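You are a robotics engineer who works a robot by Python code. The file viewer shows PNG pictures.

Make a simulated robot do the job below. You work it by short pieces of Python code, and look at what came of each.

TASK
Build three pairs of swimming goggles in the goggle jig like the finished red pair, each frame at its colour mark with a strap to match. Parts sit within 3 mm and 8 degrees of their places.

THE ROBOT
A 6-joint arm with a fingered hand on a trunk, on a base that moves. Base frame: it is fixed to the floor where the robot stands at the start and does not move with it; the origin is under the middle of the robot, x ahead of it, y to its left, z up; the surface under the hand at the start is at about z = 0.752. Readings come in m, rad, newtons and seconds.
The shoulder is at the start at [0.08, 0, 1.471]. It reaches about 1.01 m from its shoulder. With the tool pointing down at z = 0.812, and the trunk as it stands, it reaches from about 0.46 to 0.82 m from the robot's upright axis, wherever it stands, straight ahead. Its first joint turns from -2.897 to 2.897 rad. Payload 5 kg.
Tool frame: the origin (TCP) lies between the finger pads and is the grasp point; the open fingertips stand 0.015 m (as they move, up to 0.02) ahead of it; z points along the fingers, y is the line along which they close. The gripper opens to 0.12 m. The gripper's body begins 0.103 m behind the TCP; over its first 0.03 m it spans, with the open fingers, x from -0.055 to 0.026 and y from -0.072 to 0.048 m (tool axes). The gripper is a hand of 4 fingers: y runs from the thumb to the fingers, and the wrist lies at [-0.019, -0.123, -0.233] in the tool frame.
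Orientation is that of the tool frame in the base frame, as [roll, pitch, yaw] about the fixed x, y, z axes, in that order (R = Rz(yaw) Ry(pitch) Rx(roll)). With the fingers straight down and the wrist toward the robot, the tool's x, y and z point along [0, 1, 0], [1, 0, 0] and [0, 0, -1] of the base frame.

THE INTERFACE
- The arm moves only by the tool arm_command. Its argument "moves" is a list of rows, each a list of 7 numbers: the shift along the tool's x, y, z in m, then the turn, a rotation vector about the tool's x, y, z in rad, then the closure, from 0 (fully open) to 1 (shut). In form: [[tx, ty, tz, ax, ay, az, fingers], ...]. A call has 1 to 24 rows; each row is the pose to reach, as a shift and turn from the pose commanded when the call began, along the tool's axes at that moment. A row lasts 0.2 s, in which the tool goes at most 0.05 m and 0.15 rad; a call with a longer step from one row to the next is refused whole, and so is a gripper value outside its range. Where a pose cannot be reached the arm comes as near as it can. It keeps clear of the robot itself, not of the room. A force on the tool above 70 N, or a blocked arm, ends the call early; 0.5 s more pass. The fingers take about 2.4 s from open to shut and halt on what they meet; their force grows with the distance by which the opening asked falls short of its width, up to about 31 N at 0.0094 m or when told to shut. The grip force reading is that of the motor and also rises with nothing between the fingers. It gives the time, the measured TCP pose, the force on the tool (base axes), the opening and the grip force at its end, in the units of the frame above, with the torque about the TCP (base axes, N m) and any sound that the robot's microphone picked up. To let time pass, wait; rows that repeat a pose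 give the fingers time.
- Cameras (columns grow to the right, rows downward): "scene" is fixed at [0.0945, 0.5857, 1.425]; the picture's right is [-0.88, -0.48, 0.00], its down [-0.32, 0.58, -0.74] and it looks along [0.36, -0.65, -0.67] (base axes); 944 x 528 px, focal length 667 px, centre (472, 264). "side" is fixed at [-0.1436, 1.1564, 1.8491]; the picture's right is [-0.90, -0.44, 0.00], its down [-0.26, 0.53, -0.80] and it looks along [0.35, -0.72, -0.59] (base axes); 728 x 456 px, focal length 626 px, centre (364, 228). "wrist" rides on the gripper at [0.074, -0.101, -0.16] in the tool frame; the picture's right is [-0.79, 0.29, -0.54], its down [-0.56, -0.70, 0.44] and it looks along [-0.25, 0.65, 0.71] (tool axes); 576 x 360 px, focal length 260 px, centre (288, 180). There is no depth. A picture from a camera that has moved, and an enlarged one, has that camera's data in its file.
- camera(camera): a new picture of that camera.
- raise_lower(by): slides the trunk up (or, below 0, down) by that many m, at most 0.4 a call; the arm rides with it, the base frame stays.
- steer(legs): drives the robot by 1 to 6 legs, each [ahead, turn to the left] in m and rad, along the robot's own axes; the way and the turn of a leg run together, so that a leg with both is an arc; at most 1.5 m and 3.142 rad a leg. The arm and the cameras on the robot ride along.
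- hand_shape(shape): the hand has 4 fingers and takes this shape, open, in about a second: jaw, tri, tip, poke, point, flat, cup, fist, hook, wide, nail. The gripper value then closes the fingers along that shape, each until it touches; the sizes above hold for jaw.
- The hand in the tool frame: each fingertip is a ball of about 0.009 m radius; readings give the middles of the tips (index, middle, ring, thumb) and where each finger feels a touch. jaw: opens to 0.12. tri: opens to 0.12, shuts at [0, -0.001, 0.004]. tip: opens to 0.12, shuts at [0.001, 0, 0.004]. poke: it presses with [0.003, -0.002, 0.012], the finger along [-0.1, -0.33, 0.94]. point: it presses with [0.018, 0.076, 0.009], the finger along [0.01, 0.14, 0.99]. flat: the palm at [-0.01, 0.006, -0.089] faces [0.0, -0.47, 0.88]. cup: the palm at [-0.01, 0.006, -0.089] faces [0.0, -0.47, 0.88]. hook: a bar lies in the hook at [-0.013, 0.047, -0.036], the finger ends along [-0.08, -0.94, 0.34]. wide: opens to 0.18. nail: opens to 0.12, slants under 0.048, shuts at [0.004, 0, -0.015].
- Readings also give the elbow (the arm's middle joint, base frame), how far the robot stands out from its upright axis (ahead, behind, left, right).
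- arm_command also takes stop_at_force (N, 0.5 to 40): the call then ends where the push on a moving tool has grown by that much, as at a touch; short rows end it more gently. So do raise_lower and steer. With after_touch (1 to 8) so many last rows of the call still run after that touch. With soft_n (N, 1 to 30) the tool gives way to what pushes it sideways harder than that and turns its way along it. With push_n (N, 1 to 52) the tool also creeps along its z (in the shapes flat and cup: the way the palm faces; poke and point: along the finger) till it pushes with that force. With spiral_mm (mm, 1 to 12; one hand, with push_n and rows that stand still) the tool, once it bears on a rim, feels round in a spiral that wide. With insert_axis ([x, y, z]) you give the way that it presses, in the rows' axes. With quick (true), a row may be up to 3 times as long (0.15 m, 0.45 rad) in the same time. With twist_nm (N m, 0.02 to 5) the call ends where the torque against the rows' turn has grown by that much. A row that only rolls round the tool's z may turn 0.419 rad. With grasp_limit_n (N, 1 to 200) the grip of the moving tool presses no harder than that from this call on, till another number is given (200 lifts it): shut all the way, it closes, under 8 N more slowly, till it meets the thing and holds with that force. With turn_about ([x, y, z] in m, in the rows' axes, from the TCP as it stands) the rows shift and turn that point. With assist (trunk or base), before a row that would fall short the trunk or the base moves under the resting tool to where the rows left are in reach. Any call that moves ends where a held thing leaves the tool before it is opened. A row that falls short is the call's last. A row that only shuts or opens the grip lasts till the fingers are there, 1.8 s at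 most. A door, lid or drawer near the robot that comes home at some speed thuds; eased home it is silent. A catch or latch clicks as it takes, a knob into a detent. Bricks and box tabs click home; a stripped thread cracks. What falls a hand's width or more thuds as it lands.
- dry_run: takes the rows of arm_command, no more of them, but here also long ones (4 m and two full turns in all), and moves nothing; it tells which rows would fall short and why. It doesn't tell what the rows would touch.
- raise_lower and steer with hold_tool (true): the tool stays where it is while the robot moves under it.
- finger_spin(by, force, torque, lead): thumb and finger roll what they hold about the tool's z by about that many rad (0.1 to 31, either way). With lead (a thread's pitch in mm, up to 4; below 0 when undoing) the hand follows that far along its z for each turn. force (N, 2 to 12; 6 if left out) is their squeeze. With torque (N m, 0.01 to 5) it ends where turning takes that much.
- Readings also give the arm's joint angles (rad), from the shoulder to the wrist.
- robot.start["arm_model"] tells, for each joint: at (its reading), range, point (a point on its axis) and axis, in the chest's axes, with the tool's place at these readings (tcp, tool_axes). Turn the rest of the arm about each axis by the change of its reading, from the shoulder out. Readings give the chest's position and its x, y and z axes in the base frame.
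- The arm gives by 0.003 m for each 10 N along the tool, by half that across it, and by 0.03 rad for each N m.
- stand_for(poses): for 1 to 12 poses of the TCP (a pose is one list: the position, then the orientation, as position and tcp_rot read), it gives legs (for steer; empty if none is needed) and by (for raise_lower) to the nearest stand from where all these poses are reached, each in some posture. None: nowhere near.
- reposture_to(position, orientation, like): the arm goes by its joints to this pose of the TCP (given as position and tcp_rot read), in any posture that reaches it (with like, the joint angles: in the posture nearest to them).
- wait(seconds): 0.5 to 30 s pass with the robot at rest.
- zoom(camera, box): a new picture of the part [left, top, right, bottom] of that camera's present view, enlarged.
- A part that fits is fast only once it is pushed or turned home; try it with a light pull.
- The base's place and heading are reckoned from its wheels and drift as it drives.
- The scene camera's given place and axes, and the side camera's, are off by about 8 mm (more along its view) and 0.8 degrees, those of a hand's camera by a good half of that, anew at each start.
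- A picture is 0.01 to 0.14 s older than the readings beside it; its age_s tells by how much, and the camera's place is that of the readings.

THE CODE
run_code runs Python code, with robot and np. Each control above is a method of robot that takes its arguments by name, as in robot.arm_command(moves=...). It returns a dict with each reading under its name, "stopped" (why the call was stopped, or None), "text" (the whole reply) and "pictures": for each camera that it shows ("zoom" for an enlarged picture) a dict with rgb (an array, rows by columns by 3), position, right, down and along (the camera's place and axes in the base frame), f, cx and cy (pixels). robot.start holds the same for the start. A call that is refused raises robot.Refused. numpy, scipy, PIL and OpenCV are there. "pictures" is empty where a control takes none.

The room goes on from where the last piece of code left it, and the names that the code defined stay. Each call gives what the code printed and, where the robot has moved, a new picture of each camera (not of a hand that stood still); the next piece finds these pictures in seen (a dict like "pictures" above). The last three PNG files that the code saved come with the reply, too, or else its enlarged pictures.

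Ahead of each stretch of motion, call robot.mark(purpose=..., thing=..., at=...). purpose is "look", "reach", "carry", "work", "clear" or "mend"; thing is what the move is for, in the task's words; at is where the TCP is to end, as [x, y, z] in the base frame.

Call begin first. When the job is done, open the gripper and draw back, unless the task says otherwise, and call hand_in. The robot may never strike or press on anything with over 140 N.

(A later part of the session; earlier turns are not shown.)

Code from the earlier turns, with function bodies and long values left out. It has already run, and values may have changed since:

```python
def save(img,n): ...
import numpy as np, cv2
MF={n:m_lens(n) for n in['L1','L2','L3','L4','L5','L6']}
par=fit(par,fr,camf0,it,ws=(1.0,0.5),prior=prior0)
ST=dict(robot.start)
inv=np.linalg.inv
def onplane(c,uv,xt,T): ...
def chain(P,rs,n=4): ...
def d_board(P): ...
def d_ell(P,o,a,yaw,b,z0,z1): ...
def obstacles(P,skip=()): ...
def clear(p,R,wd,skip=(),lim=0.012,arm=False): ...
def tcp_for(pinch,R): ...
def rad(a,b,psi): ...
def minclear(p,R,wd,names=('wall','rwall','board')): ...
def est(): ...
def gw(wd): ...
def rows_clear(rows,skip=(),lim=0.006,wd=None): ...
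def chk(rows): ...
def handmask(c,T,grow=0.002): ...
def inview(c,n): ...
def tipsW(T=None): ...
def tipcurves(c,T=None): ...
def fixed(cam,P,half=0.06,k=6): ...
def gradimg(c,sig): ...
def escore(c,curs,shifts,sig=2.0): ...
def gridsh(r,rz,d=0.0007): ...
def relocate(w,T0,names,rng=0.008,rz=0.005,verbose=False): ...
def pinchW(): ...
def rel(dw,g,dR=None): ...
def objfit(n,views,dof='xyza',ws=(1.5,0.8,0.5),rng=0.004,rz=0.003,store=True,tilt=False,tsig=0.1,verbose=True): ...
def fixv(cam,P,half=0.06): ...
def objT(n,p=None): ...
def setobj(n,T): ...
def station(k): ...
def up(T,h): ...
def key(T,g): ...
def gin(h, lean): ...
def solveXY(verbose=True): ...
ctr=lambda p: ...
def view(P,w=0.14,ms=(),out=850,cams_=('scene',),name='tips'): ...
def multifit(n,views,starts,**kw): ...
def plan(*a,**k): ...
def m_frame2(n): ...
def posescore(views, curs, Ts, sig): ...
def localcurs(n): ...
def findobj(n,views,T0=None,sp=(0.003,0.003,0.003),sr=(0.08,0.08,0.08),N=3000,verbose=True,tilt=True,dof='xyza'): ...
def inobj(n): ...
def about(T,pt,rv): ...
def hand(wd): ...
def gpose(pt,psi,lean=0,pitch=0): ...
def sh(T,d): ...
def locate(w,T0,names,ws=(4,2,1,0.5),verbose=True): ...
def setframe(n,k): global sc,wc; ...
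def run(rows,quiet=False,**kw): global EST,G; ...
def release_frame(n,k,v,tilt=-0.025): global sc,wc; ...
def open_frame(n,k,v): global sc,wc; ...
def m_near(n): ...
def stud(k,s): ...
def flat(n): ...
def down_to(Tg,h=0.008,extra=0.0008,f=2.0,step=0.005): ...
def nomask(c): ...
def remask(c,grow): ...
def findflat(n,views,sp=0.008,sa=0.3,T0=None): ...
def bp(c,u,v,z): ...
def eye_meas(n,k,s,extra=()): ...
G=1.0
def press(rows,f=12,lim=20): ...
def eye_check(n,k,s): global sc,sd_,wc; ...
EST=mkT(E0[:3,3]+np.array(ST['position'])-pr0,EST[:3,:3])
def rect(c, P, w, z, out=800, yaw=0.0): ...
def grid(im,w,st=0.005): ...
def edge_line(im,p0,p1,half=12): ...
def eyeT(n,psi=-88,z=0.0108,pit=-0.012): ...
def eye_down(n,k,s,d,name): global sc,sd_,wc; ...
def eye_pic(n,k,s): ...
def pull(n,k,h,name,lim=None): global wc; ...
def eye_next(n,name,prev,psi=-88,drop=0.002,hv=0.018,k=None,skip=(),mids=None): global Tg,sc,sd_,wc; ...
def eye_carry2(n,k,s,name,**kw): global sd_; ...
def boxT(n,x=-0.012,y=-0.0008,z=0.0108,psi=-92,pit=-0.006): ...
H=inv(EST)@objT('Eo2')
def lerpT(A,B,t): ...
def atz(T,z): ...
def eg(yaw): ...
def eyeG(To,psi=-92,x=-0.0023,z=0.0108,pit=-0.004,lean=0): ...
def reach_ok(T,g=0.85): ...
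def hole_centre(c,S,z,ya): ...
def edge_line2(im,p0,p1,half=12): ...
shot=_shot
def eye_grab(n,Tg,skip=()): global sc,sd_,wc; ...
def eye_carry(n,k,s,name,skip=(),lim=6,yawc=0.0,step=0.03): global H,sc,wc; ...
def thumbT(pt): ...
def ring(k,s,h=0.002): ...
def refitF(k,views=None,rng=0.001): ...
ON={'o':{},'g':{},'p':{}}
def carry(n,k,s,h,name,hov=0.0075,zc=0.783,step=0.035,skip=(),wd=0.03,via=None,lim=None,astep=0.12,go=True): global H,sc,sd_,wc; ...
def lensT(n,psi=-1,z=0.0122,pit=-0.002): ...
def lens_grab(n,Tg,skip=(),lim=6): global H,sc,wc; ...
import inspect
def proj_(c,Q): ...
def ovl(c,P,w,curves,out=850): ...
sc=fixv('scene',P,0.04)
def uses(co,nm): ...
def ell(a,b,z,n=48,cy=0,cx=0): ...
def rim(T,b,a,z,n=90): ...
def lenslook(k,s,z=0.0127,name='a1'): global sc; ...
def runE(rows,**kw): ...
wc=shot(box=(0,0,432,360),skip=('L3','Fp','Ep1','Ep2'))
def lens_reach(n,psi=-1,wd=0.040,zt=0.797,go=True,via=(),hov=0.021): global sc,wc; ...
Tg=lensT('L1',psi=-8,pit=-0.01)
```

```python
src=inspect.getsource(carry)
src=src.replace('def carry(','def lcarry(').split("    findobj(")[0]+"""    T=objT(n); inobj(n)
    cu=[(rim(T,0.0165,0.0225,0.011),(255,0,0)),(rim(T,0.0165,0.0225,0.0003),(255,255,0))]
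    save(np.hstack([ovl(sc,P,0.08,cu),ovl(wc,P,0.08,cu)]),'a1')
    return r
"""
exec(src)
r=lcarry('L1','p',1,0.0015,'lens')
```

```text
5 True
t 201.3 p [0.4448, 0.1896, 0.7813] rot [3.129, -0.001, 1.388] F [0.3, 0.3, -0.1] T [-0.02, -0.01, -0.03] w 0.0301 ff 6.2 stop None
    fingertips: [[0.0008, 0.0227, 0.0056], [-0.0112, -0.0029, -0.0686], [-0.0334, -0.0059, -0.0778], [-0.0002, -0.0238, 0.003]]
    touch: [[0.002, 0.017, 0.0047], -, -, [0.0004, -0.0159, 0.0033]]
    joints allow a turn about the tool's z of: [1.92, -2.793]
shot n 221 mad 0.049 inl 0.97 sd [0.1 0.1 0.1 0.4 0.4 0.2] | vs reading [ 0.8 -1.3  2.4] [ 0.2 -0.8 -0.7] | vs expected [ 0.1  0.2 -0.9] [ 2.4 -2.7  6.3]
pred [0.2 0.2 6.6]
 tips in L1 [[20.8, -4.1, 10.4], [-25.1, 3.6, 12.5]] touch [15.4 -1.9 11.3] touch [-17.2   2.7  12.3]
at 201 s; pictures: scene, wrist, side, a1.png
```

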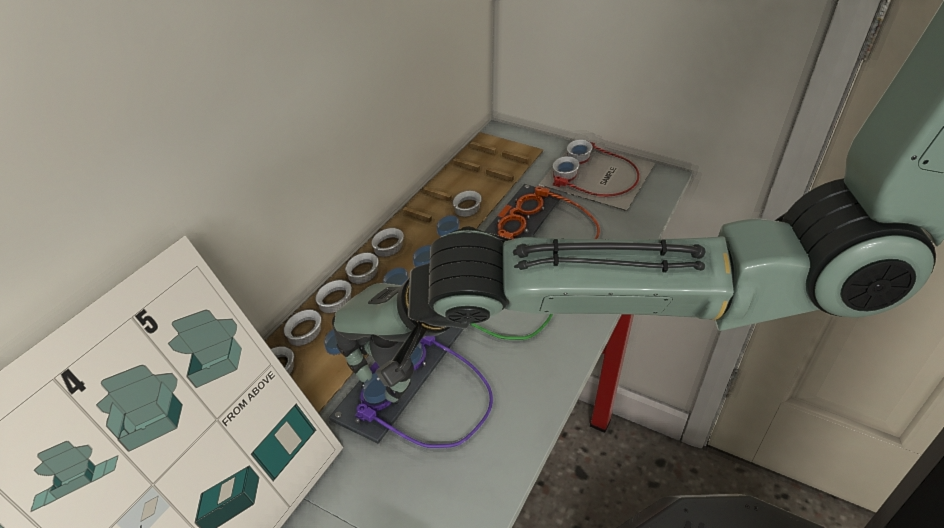

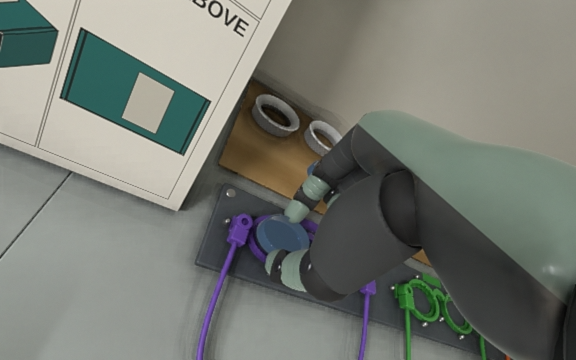

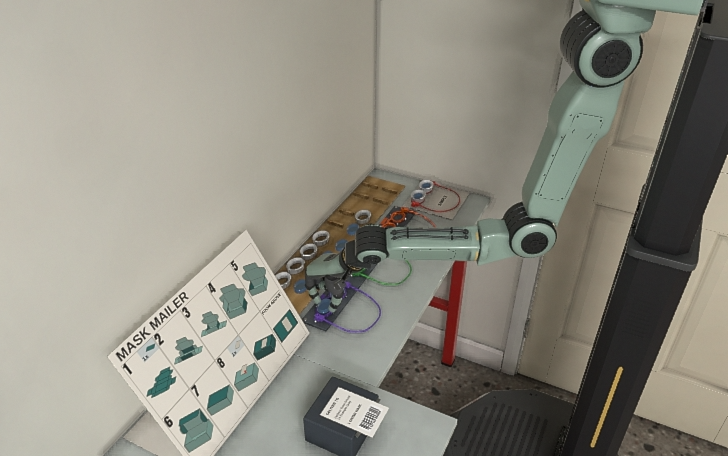

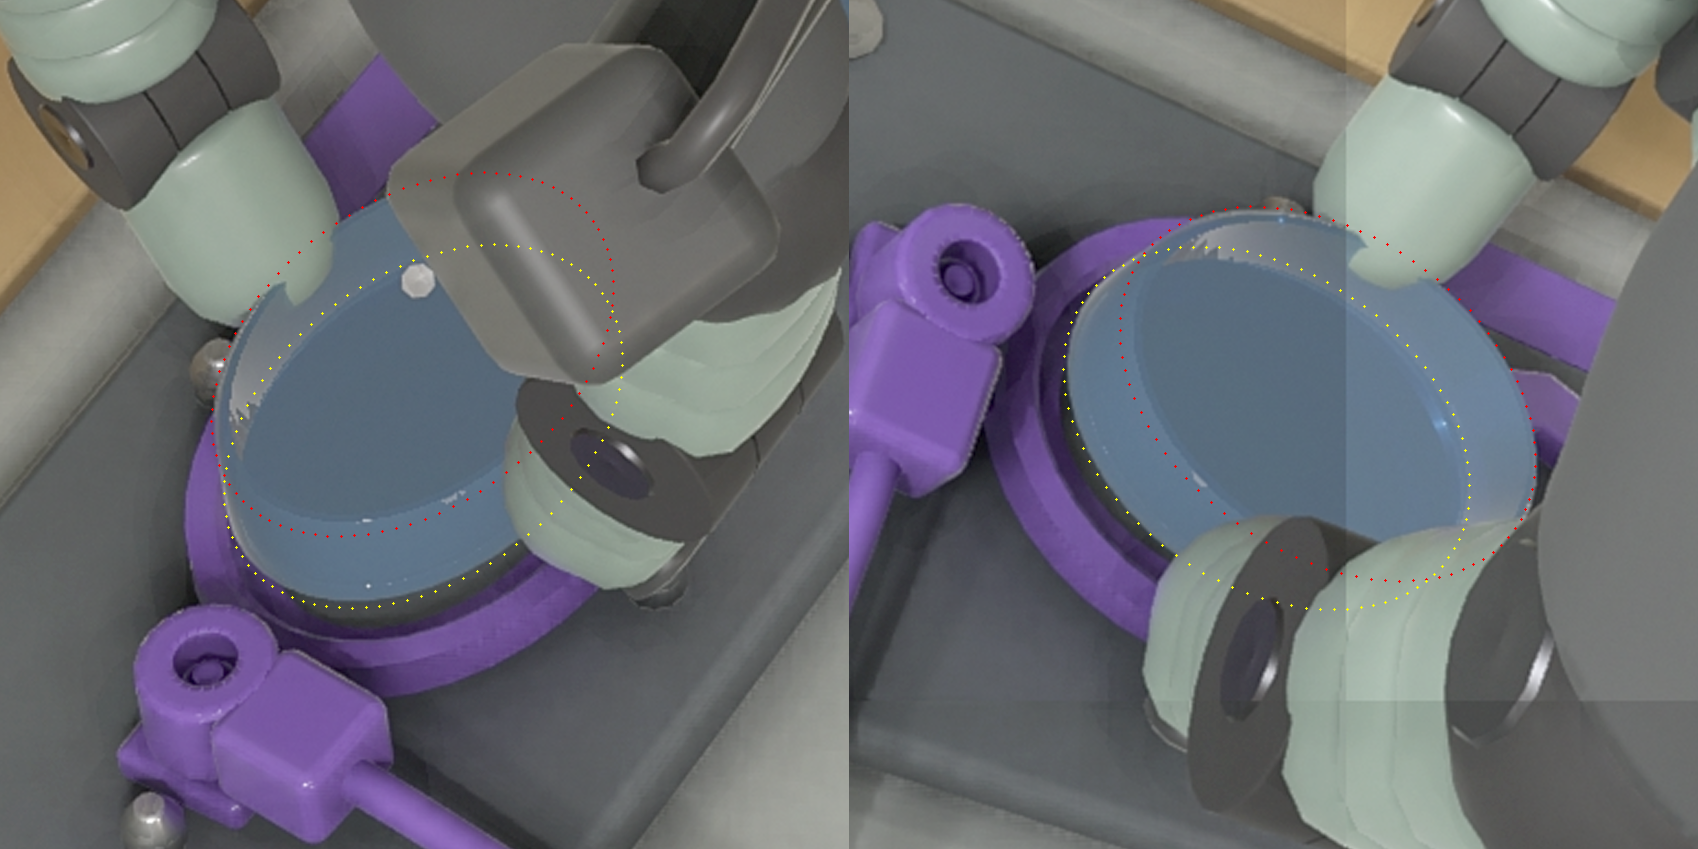

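```python
def lens_set(n,k,s,wd=0.038):
    global wc
    Tt=ring(k,s,0.0015)@inv(H)
    robot.mark(purpose='carry',thing='lens',at=[float(v) for v in Tt[:3,3]])
    rows=plan([key(up(Tt,0.0035),1.0),key(up(Tt,-0.0005),1.0)],step=0.004,rnd=0.001)
    r=run(rows,stop_at_force=2.5)
    wc=shot(box=(0,0,432,360),skip=(n,))
    setobj(n,EST@H); d=(objT(n)[:3,3]-ring(k,s,0.0015)[:3,3])*1000
    print('pred',np.round(d,1)); inobj('F'+k)
    if np.hypot(d[0],d[1])>1.3 or d[2]>3.8:
        print('NOT RELEASED'); lenslook(k,s,z=0.0125+d[2]/1000); return False
    robot.mark(purpose='clear',thing='lens',at=[float(v) for v in EST[:3,3]])
    r=runE([rel([0,0,0],gw(wd))])
    ON[k][n]=(s,0.0015)
    wc=shot(box=(0,0,432,360),skip=(n,'F'+k,'E'+k+'1','E'+k+'2')+tuple(ON[k])); refitF(k,[wc]); inobj('F'+k)
    lenslook(k,s); return True
lens_set('L1','p',1)
```

```text
t 202.8 p [0.4451, 0.1883, 0.7753] rot [3.129, 0.0, 1.378] F [-0.1, -0.7, 0.2] T [0.0, 0.0, -0.01] w 0.0293 ff 4.6 stop stopped in row 4: the force on the tool changed by as much as was asked; the commanded pose now lies on the row's line, as far along as the tool got
    fingertips: [[0.001, 0.0244, 0.0062], [-0.0104, -0.0027, -0.0684], [-0.0329, -0.0066, -0.0769], [0.0014, -0.0247, 0.0021]]
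    touch: [[0.0018, 0.0174, 0.0073], -, -, [-0.0001, -0.0165, 0.0042]]
    joints allow a turn about the tool's z of: [1.92, -2.618]
    stopped in row 4: the force on the tool changed by as much as was asked; the commanded pose now lies on the row's line, as far along as the tool got
shot n 216 mad 0.048 inl 0.95 sd [0.1 0.1 0.1 0.4 0.4 0.2] | vs reading [ 0.5 -0.6  3.1] [ 0.4 -1.4  0.3] | vs expected [-0.3  0.6  0.7] [ 0.4 -1.4  0.3]
pred [ 0.2 -0.5  1.3]
 tips in Fp [[22.7, 28.2, 12.7], [-25.5, 37.9, 16.1]] touch [16.  30.3 11.5] touch [-17.7  34.9  14.1]
t 204.3 p [0.4449, 0.1882, 0.7768] rot [3.131, 0.0, 1.378] F [0.1, -0.1, 0.7] T [-0.02, 0.01, 0.0] w 0.0371 ff 0.1 stop None
    mean force: [0.02, -0.36, 0.1]
    fingertips: [[0.0012, 0.0282, 0.0053], [-0.012, -0.0045, -0.0581], [-0.033, -0.0075, -0.067], [0.0, -0.0283, 0.003]]
    joints allow a turn about the tool's z of: [1.92, -2.618]
shot n 155 mad 0.043 inl 0.99 sd [0.1 0.2 0.2 0.6 0.5 0.4] | vs reading [0.3 0.4 1.6] [ 0.8 -2.8  1. ] | vs expected [-0.2  1.  -1.5] [0.8 0.5 0.7]
Fp n 30 mad 0.036 inl 0.97 x=0.4474(+0.3,sd0.2) y=0.1558(+0.0,sd0.0) a=0.0046(+6.9,sd3.6)
 tips in Fp [[25.9, 28.4, 13.6], [-29.8, 38.2, 15.2]]
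at 204 s; pictures: scene, wrist, side, a1.png
```

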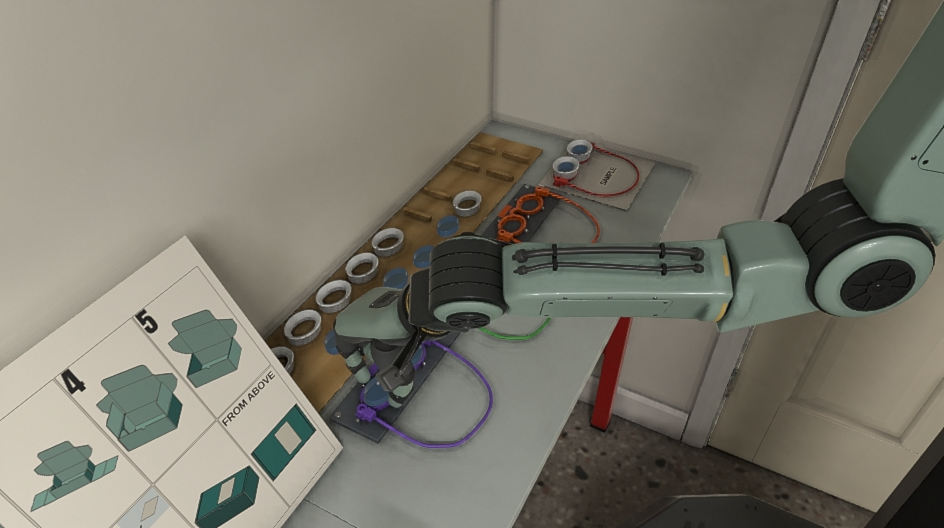

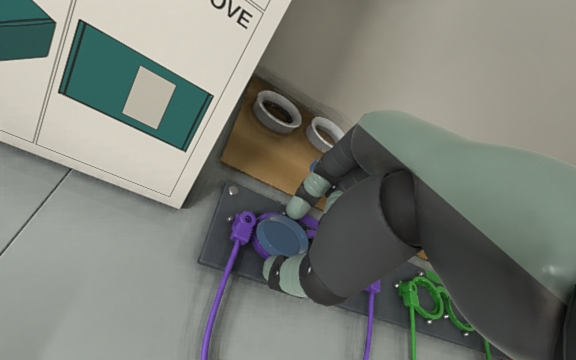

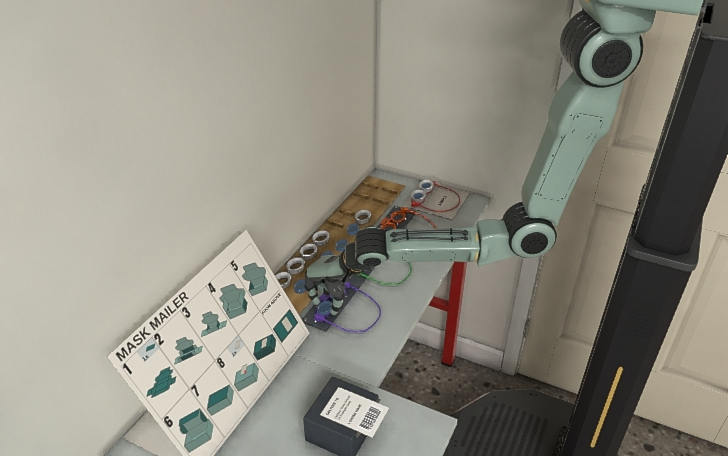

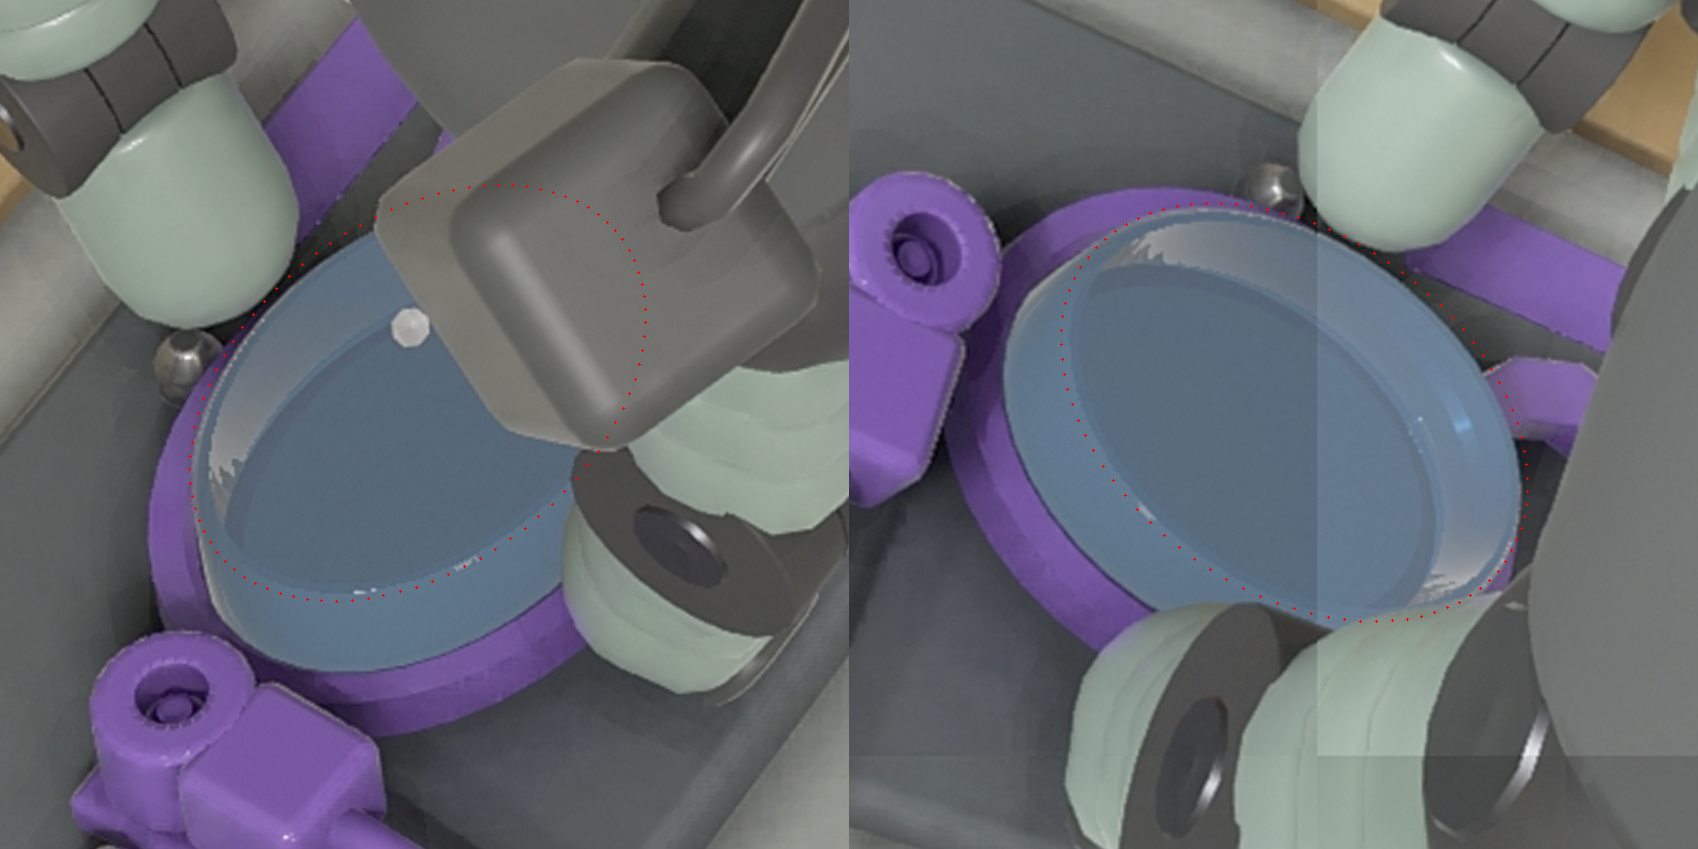

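```python
robot.mark(purpose='work',thing='lens',at=[float(v) for v in EST[:3,3]+[0.001,0,0.008]])
g=gw(0.018)
r=runE([rel([0.0005,0,0.007],G),rel([0.001,0,0.0105],G),rel([0.001,0,0.0105],g)],grasp_limit_n=30); inobj('Fp')
r=press([rel([0,0,0],g)]*7,f=35,lim=30)
wc=shot(box=(0,0,432,360),skip=('L1','L3','Fp','Ep1','Ep2')); inobj('Fp'); lenslook('p',1)
```

```text
t 206.3 p [0.4463, 0.1885, 0.7871] rot [3.131, 0.0, 1.378] F [1.0, 0.2, -0.3] T [0.0, 0.01, -0.02] w 0.0183 ff 0.0 stop None
    fingertips: [[0.0028, 0.0152, 0.0042], [-0.0125, -0.0036, -0.0562], [-0.033, -0.0075, -0.067], [0.0001, -0.0182, 0.0031]]
    joints allow a turn about the tool's z of: [1.92, -2.793]
 tips in Fp [[14.9, 32.8, 24.8], [-18.4, 36.7, 25.5]]
t 208.0 p [0.4482, 0.19, 0.7789] rot [3.124, -0.01, 1.381] F [-5.6, -1.5, 35.4] T [0.0, 0.36, -0.07] w 0.0237 ff 4.9 stop None
    mean force: [-3.16, -0.25, 21.39]
    fingertips: [[0.0009, 0.0196, 0.005], [-0.0122, -0.0042, -0.0603], [-0.033, -0.008, -0.0701], [-0.0014, -0.0251, 0.0038]]
    touch: [[0.0023, 0.0153, 0.0088], -, -, [-0.0034, -0.0213, 0.011]]
    joints allow a turn about the tool's z of: [1.745, -2.443]
went [ 1.9  1.5 -8.2] HEARD None
shot n 166 mad 0.052 inl 0.99 sd [0.1 0.2 0.2 0.6 0.6 0.4] | vs reading [1.3 0.1 0.7] [ 0.2 -2.8 -0.8] | vs expected [ 1.  -0.3 -0.9] [ 0.2 -2.8 -0.8]
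 tips in Fp [[21.7, 31.4, 15.2], [-22.6, 37.8, 15.4]] touch [17.9 33.6 11.3] touch [-19.1  35.1   8.3]
at 208 s; pictures: scene, wrist, side, a1.png
```

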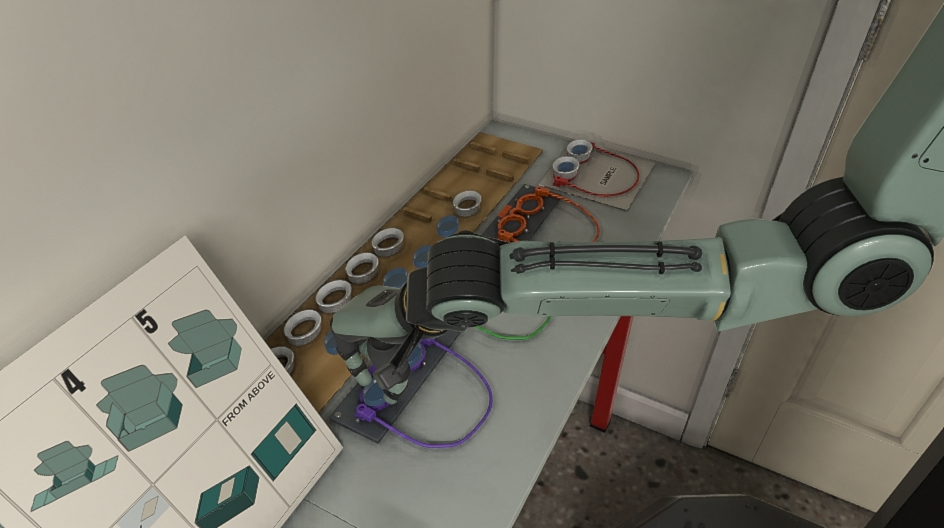

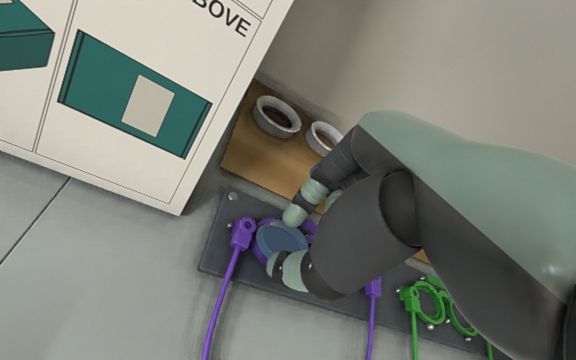

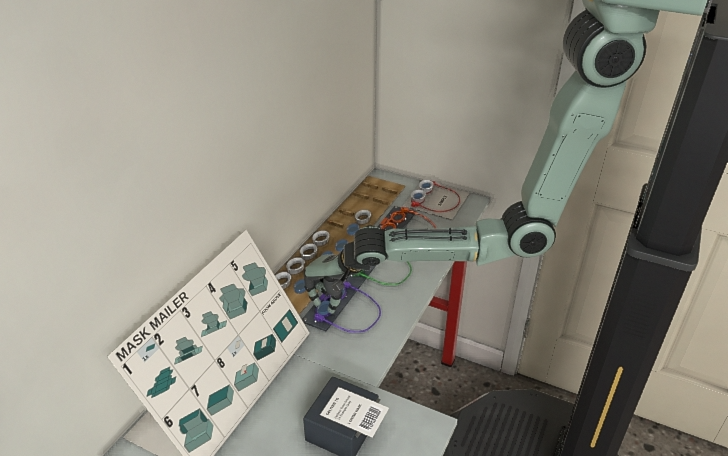

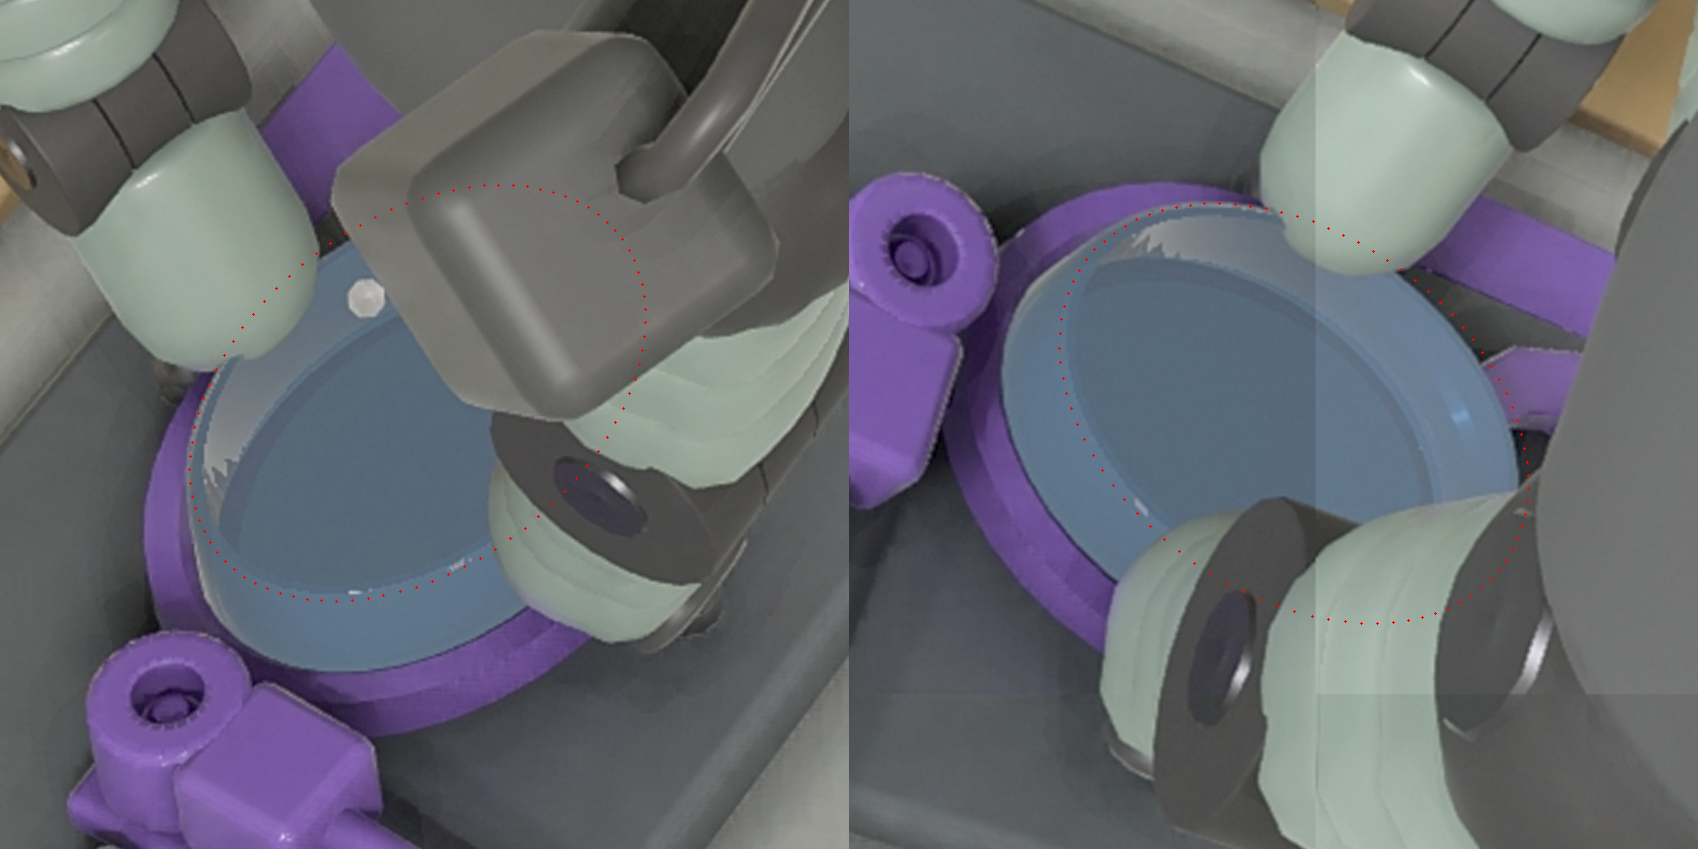

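```python
robot.mark(purpose='clear',thing='lens',at=[float(v) for v in EST[:3,3]+[0,0,0.002]])
g=gw(0.040)
r=runE([rel([0,0,0.007],G),rel([0,0,0.012],G),rel([0,0,0.012],g)],grasp_limit_n=6)
wc=shot(box=(0,0,432,360),skip=('L1','L3','Fp','Ep1','Ep2')); inobj('Fp'); lenslook('p',1,name='a0')
ft=np.array(ST['fingertips']); print(ft[0,1]-ft[3,1],ST.get('touch'))
for psi in (-12,-6,6,12): lens_reach('L5',psi,go=False)
```

```text
t 210.5 p [0.4458, 0.1886, 0.7736] rot [3.134, -0.003, 1.381] F [-2.2, 0.7, 4.9] T [0.04, 0.13, -0.03] w 0.0420 ff 5.1 stop None
    fingertips: [[-0.0003, 0.0278, 0.0043], [-0.0113, -0.0037, -0.0557], [-0.0327, -0.0076, -0.0659], [-0.0001, -0.0314, 0.0038]]
    touch: [[0.0042, 0.0253, 0.0108], -, -, [0.0012, -0.0307, 0.0123]]
    joints allow a turn about the tool's z of: [1.745, -2.618]
shot n 112 mad 0.048 inl 0.94 sd [0.1 0.2 0.4 0.8 1.3 0.5] | vs reading [ 0.7 -0.4  1.5] [-0.6 -0.  -1. ] | vs expected [-0.6 -0.5  0.8] [-5.8 13.9 -0.2]
 tips in Fp [[26.5, 26.7, 11.2], [-31.6, 38.4, 11.2]] touch [25.  31.6  4.7] touch [-30.6  39.6   2.7]
0.059199999999999996 [[0.0042, 0.0253, 0.0108], None, None, [0.0012, -0.0307, 0.0123]]
10 True
at grasp: surf/nail:0.6 S5/idx:4.4
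10 True
at grasp: surf/nail:0.6 S5/idx:3.4
10 True
at grasp: surf/nail:0.6 S5/idx:2.9
10 True
at grasp: surf/nail:0.6 S5/idx:3.5
at 210 s; pictures: scene, wrist, side, a0.png
```

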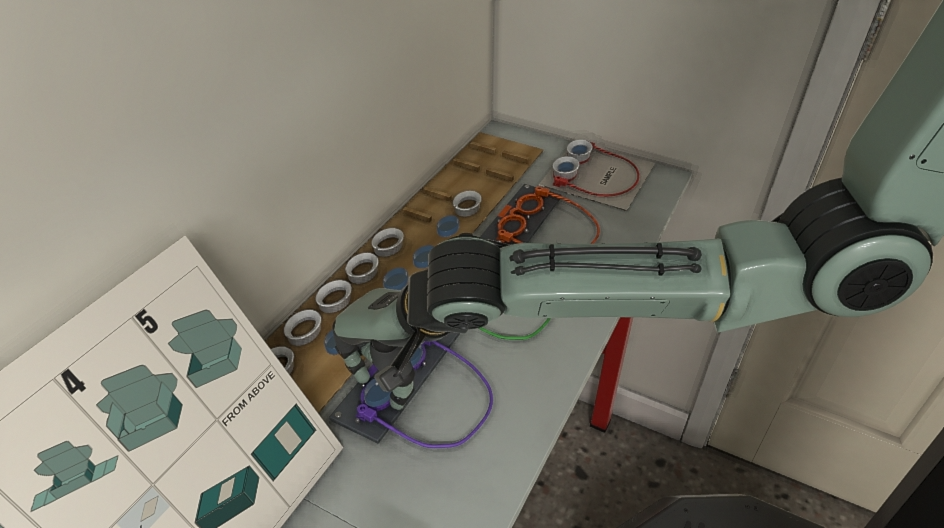

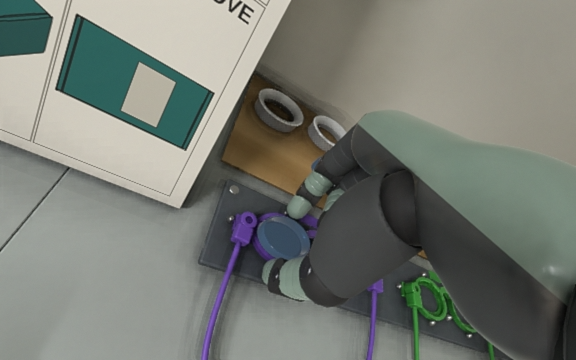

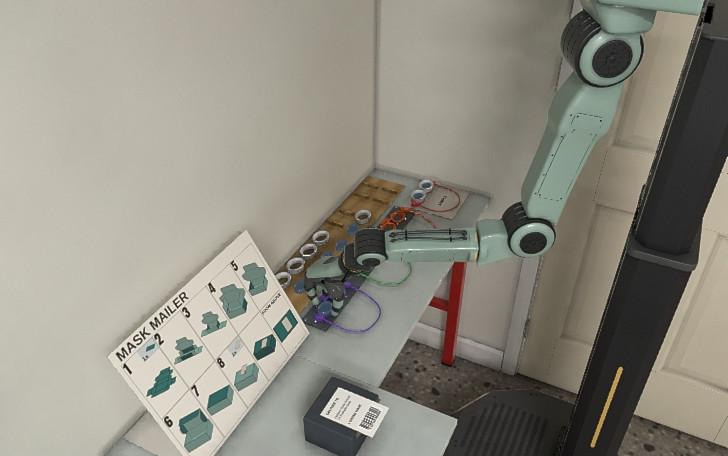

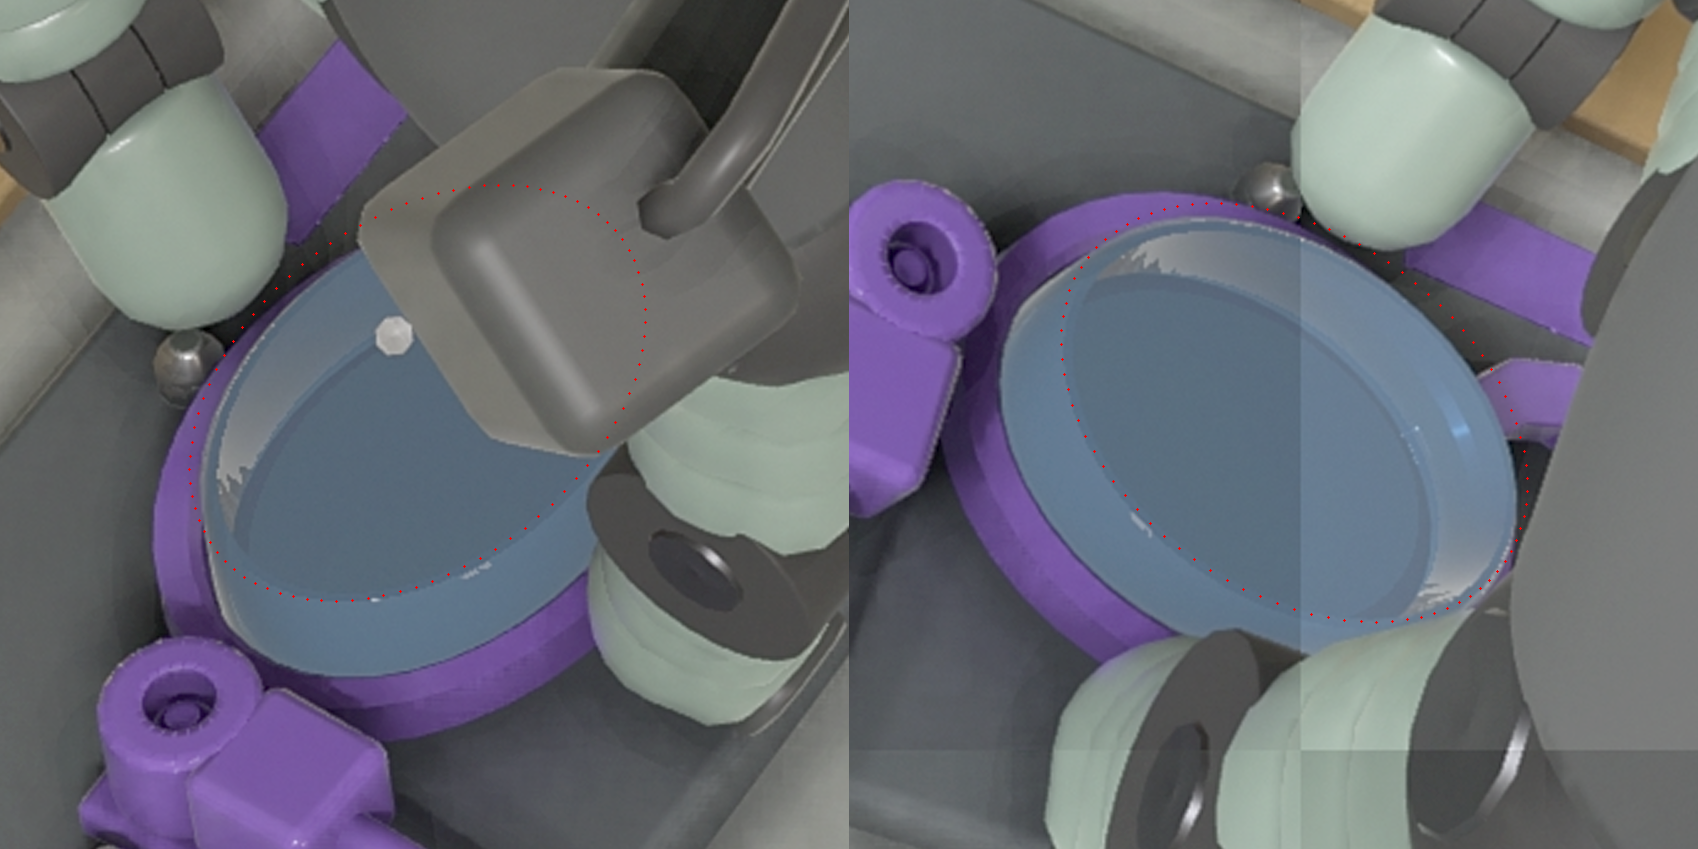

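```python
EST[2,3]-=0.002
lens_reach('L5',-10)
refitF('p',[wc] if inview(wc,'Fp') else [])
P=objT('Fp')[:3,3]; c1=fixv('scene',P,0.1)
cu=[(rim(ring('p',s,0),0.0165,0.0225,0.0125),(255,0,0)) for s in (1,-1)]
save(ovl(c1,P,0.16,cu,out=1000),'a0')
```

```text
10 True
at grasp: surf/nail:0.6 S5/idx:4.0
t 211.4 p [0.4472, 0.1858, 0.7883] rot [3.136, 0.0, 1.383] F [0.1, 0.5, 0.6] T [-0.01, 0.0, -0.02] w 0.0387 ff 0.0 stop stopped in row 3: the held thing left the tool; the commanded pose is now the measured one
    fingertips: [[-0.0007, 0.029, 0.0048], [-0.0108, -0.0053, -0.0543], [-0.0322, -0.0077, -0.0647], [-0.0001, -0.0301, 0.0038]]
    joints allow a turn about the tool's z of: [1.92, -2.793]
    stopped in row 3: the held thing left the tool; the commanded pose is now the measured one
shot n 258 mad 0.059 inl 0.95 sd [0.1 0.1 0.1 0.3 0.4 0.2] | vs reading [ 1.5 -1.   1.5] [-0.8 -0.8 -2.5] | vs expected [ 0.8 -0.7  2. ] [-0.8 -0.8 -2.5]
L5 n 0 mad 9.000 inl 0.00 x=0.5319(-0.7,sd3.0) y=-0.0604(-0.7,sd3.0) a=-0.0580(+0.0,sd100.0)
 tips in L5 [[-68.6, 235.4, 29.9], [-127.1, 243.8, 30.5]]
Fp n 32 mad 0.084 inl 0.97 x=0.4467(-0.7,sd0.1) y=0.1559(+0.1,sd0.0) a=0.0021(-2.5,sd1.7)
at 211 s; pictures: scene, wrist, side, tips.png, a0.png
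```

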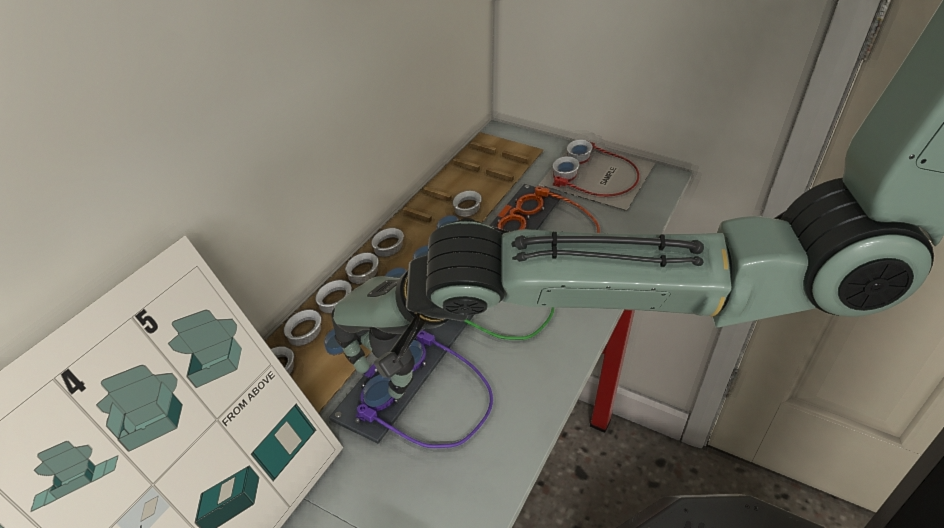

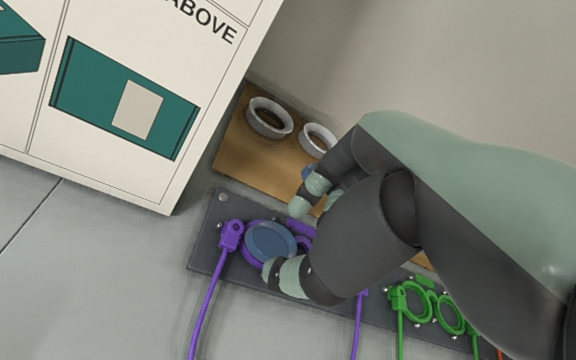

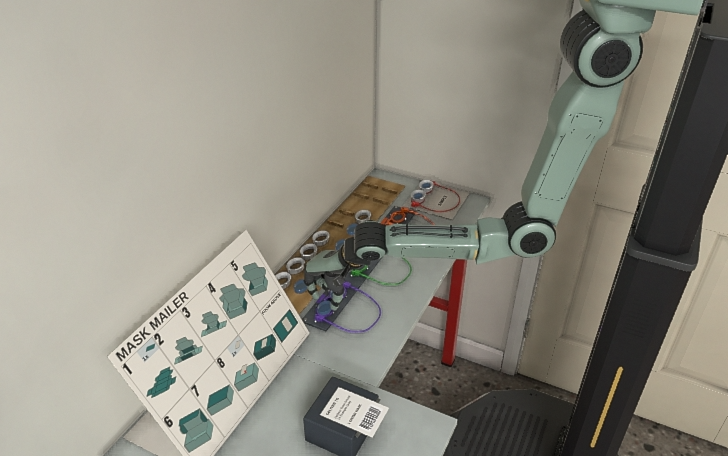

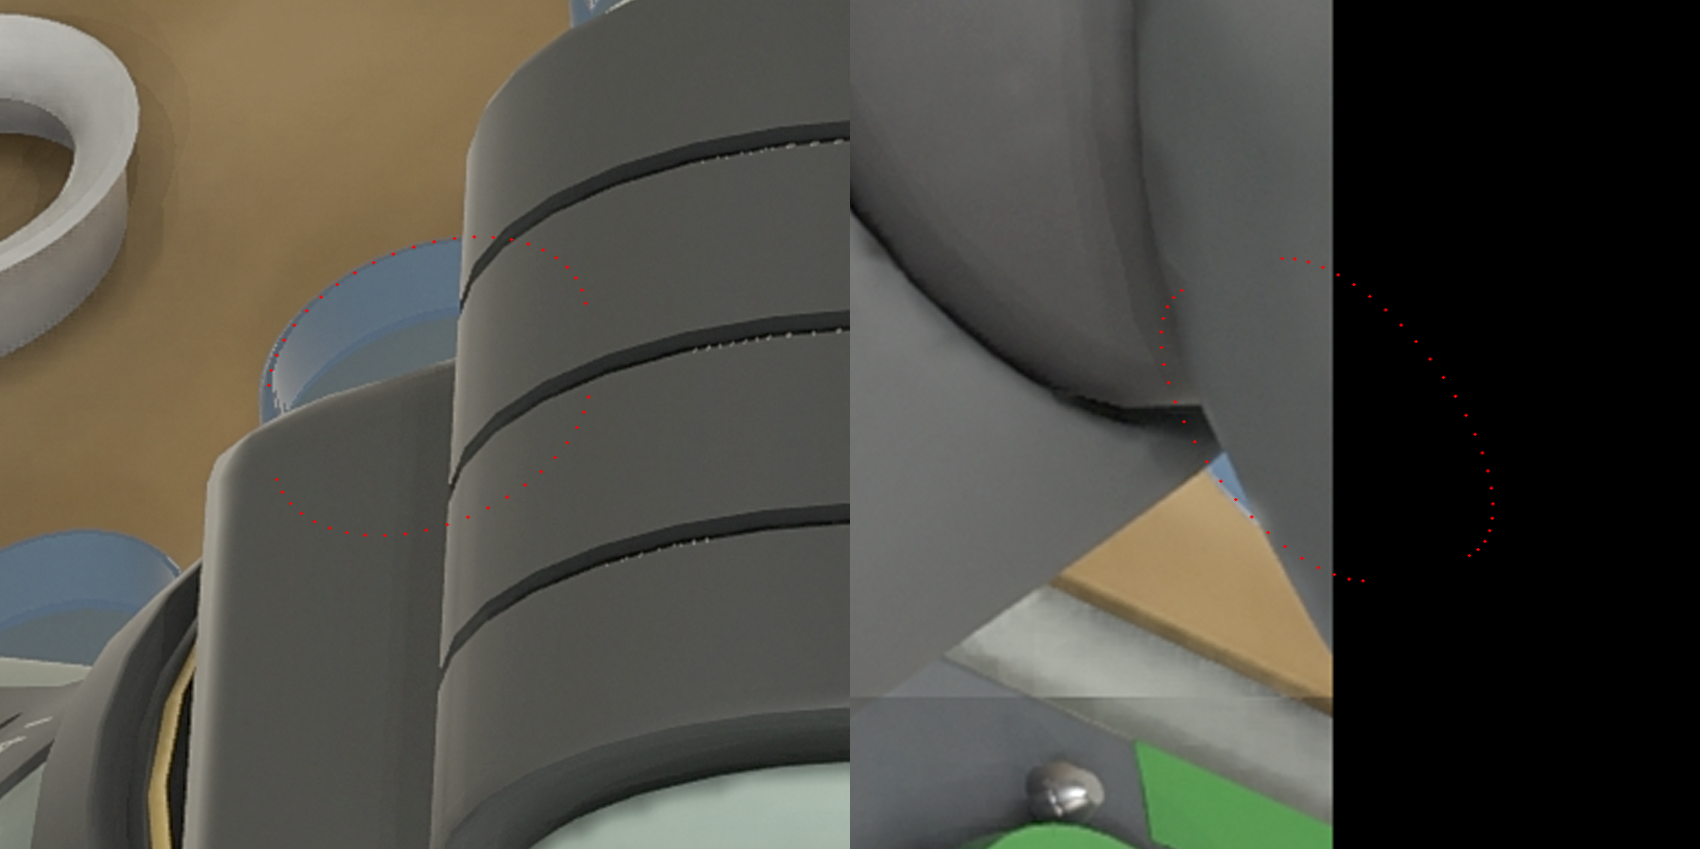

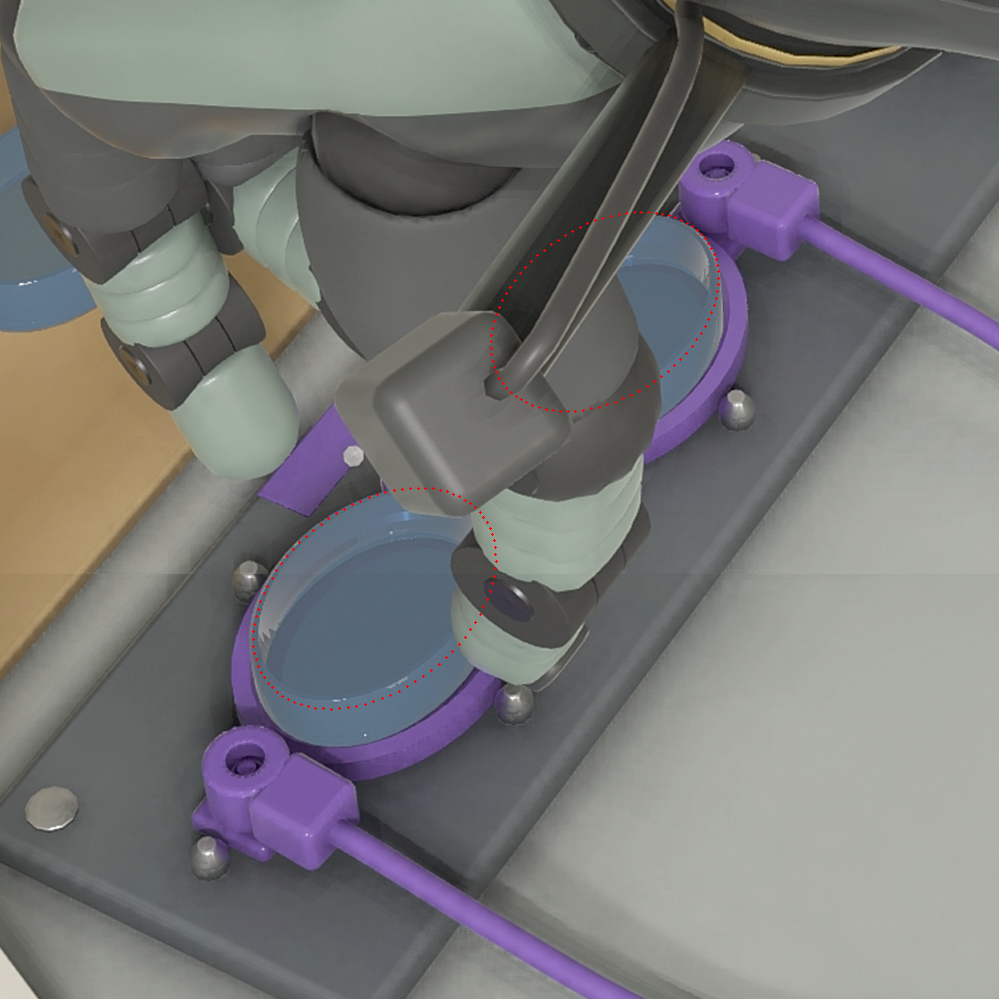

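```python
par['L5x'],par['L5y']=0.5326,-0.0597
lens_reach('L5',-10)
```

```text
10 True
at grasp: surf/nail:0.6 S5/idx:4.0
t 213.8 p [0.5318, -0.0585, 0.7896] rot [3.13, -0.007, 1.345] F [0.0, -0.3, -0.1] T [-0.01, -0.02, -0.02] w 0.0387 ff 0.1 stop None
    fingertips: [[-0.0007, 0.029, 0.0048], [-0.0108, -0.0053, -0.0543], [-0.0322, -0.0077, -0.0647], [-0.0001, -0.0301, 0.0038]]
    joints allow a turn about the tool's z of: [1.745, -1.745]
shot n 400 mad 0.036 inl 0.98 sd [0.1 0.1 0.1 0.2 0.5 0.1] | vs reading [ 1.2 -0.8  1.8] [-0.1 -1.6 -2.4] | vs expected [ 0.6  0.6 -1.2] [ 6.4 -4.7  4.3]
L5 n 64 mad 0.047 inl 1.00 x=0.5326(-0.0,sd0.0) y=-0.0597(+0.0,sd0.0) a=-0.0659(-7.9,sd7.0)
 tips in L5 [[29.0, -4.9, 31.6], [-29.3, 5.3, 31.8]]
at 214 s; pictures: scene, wrist, side, tips.png
```

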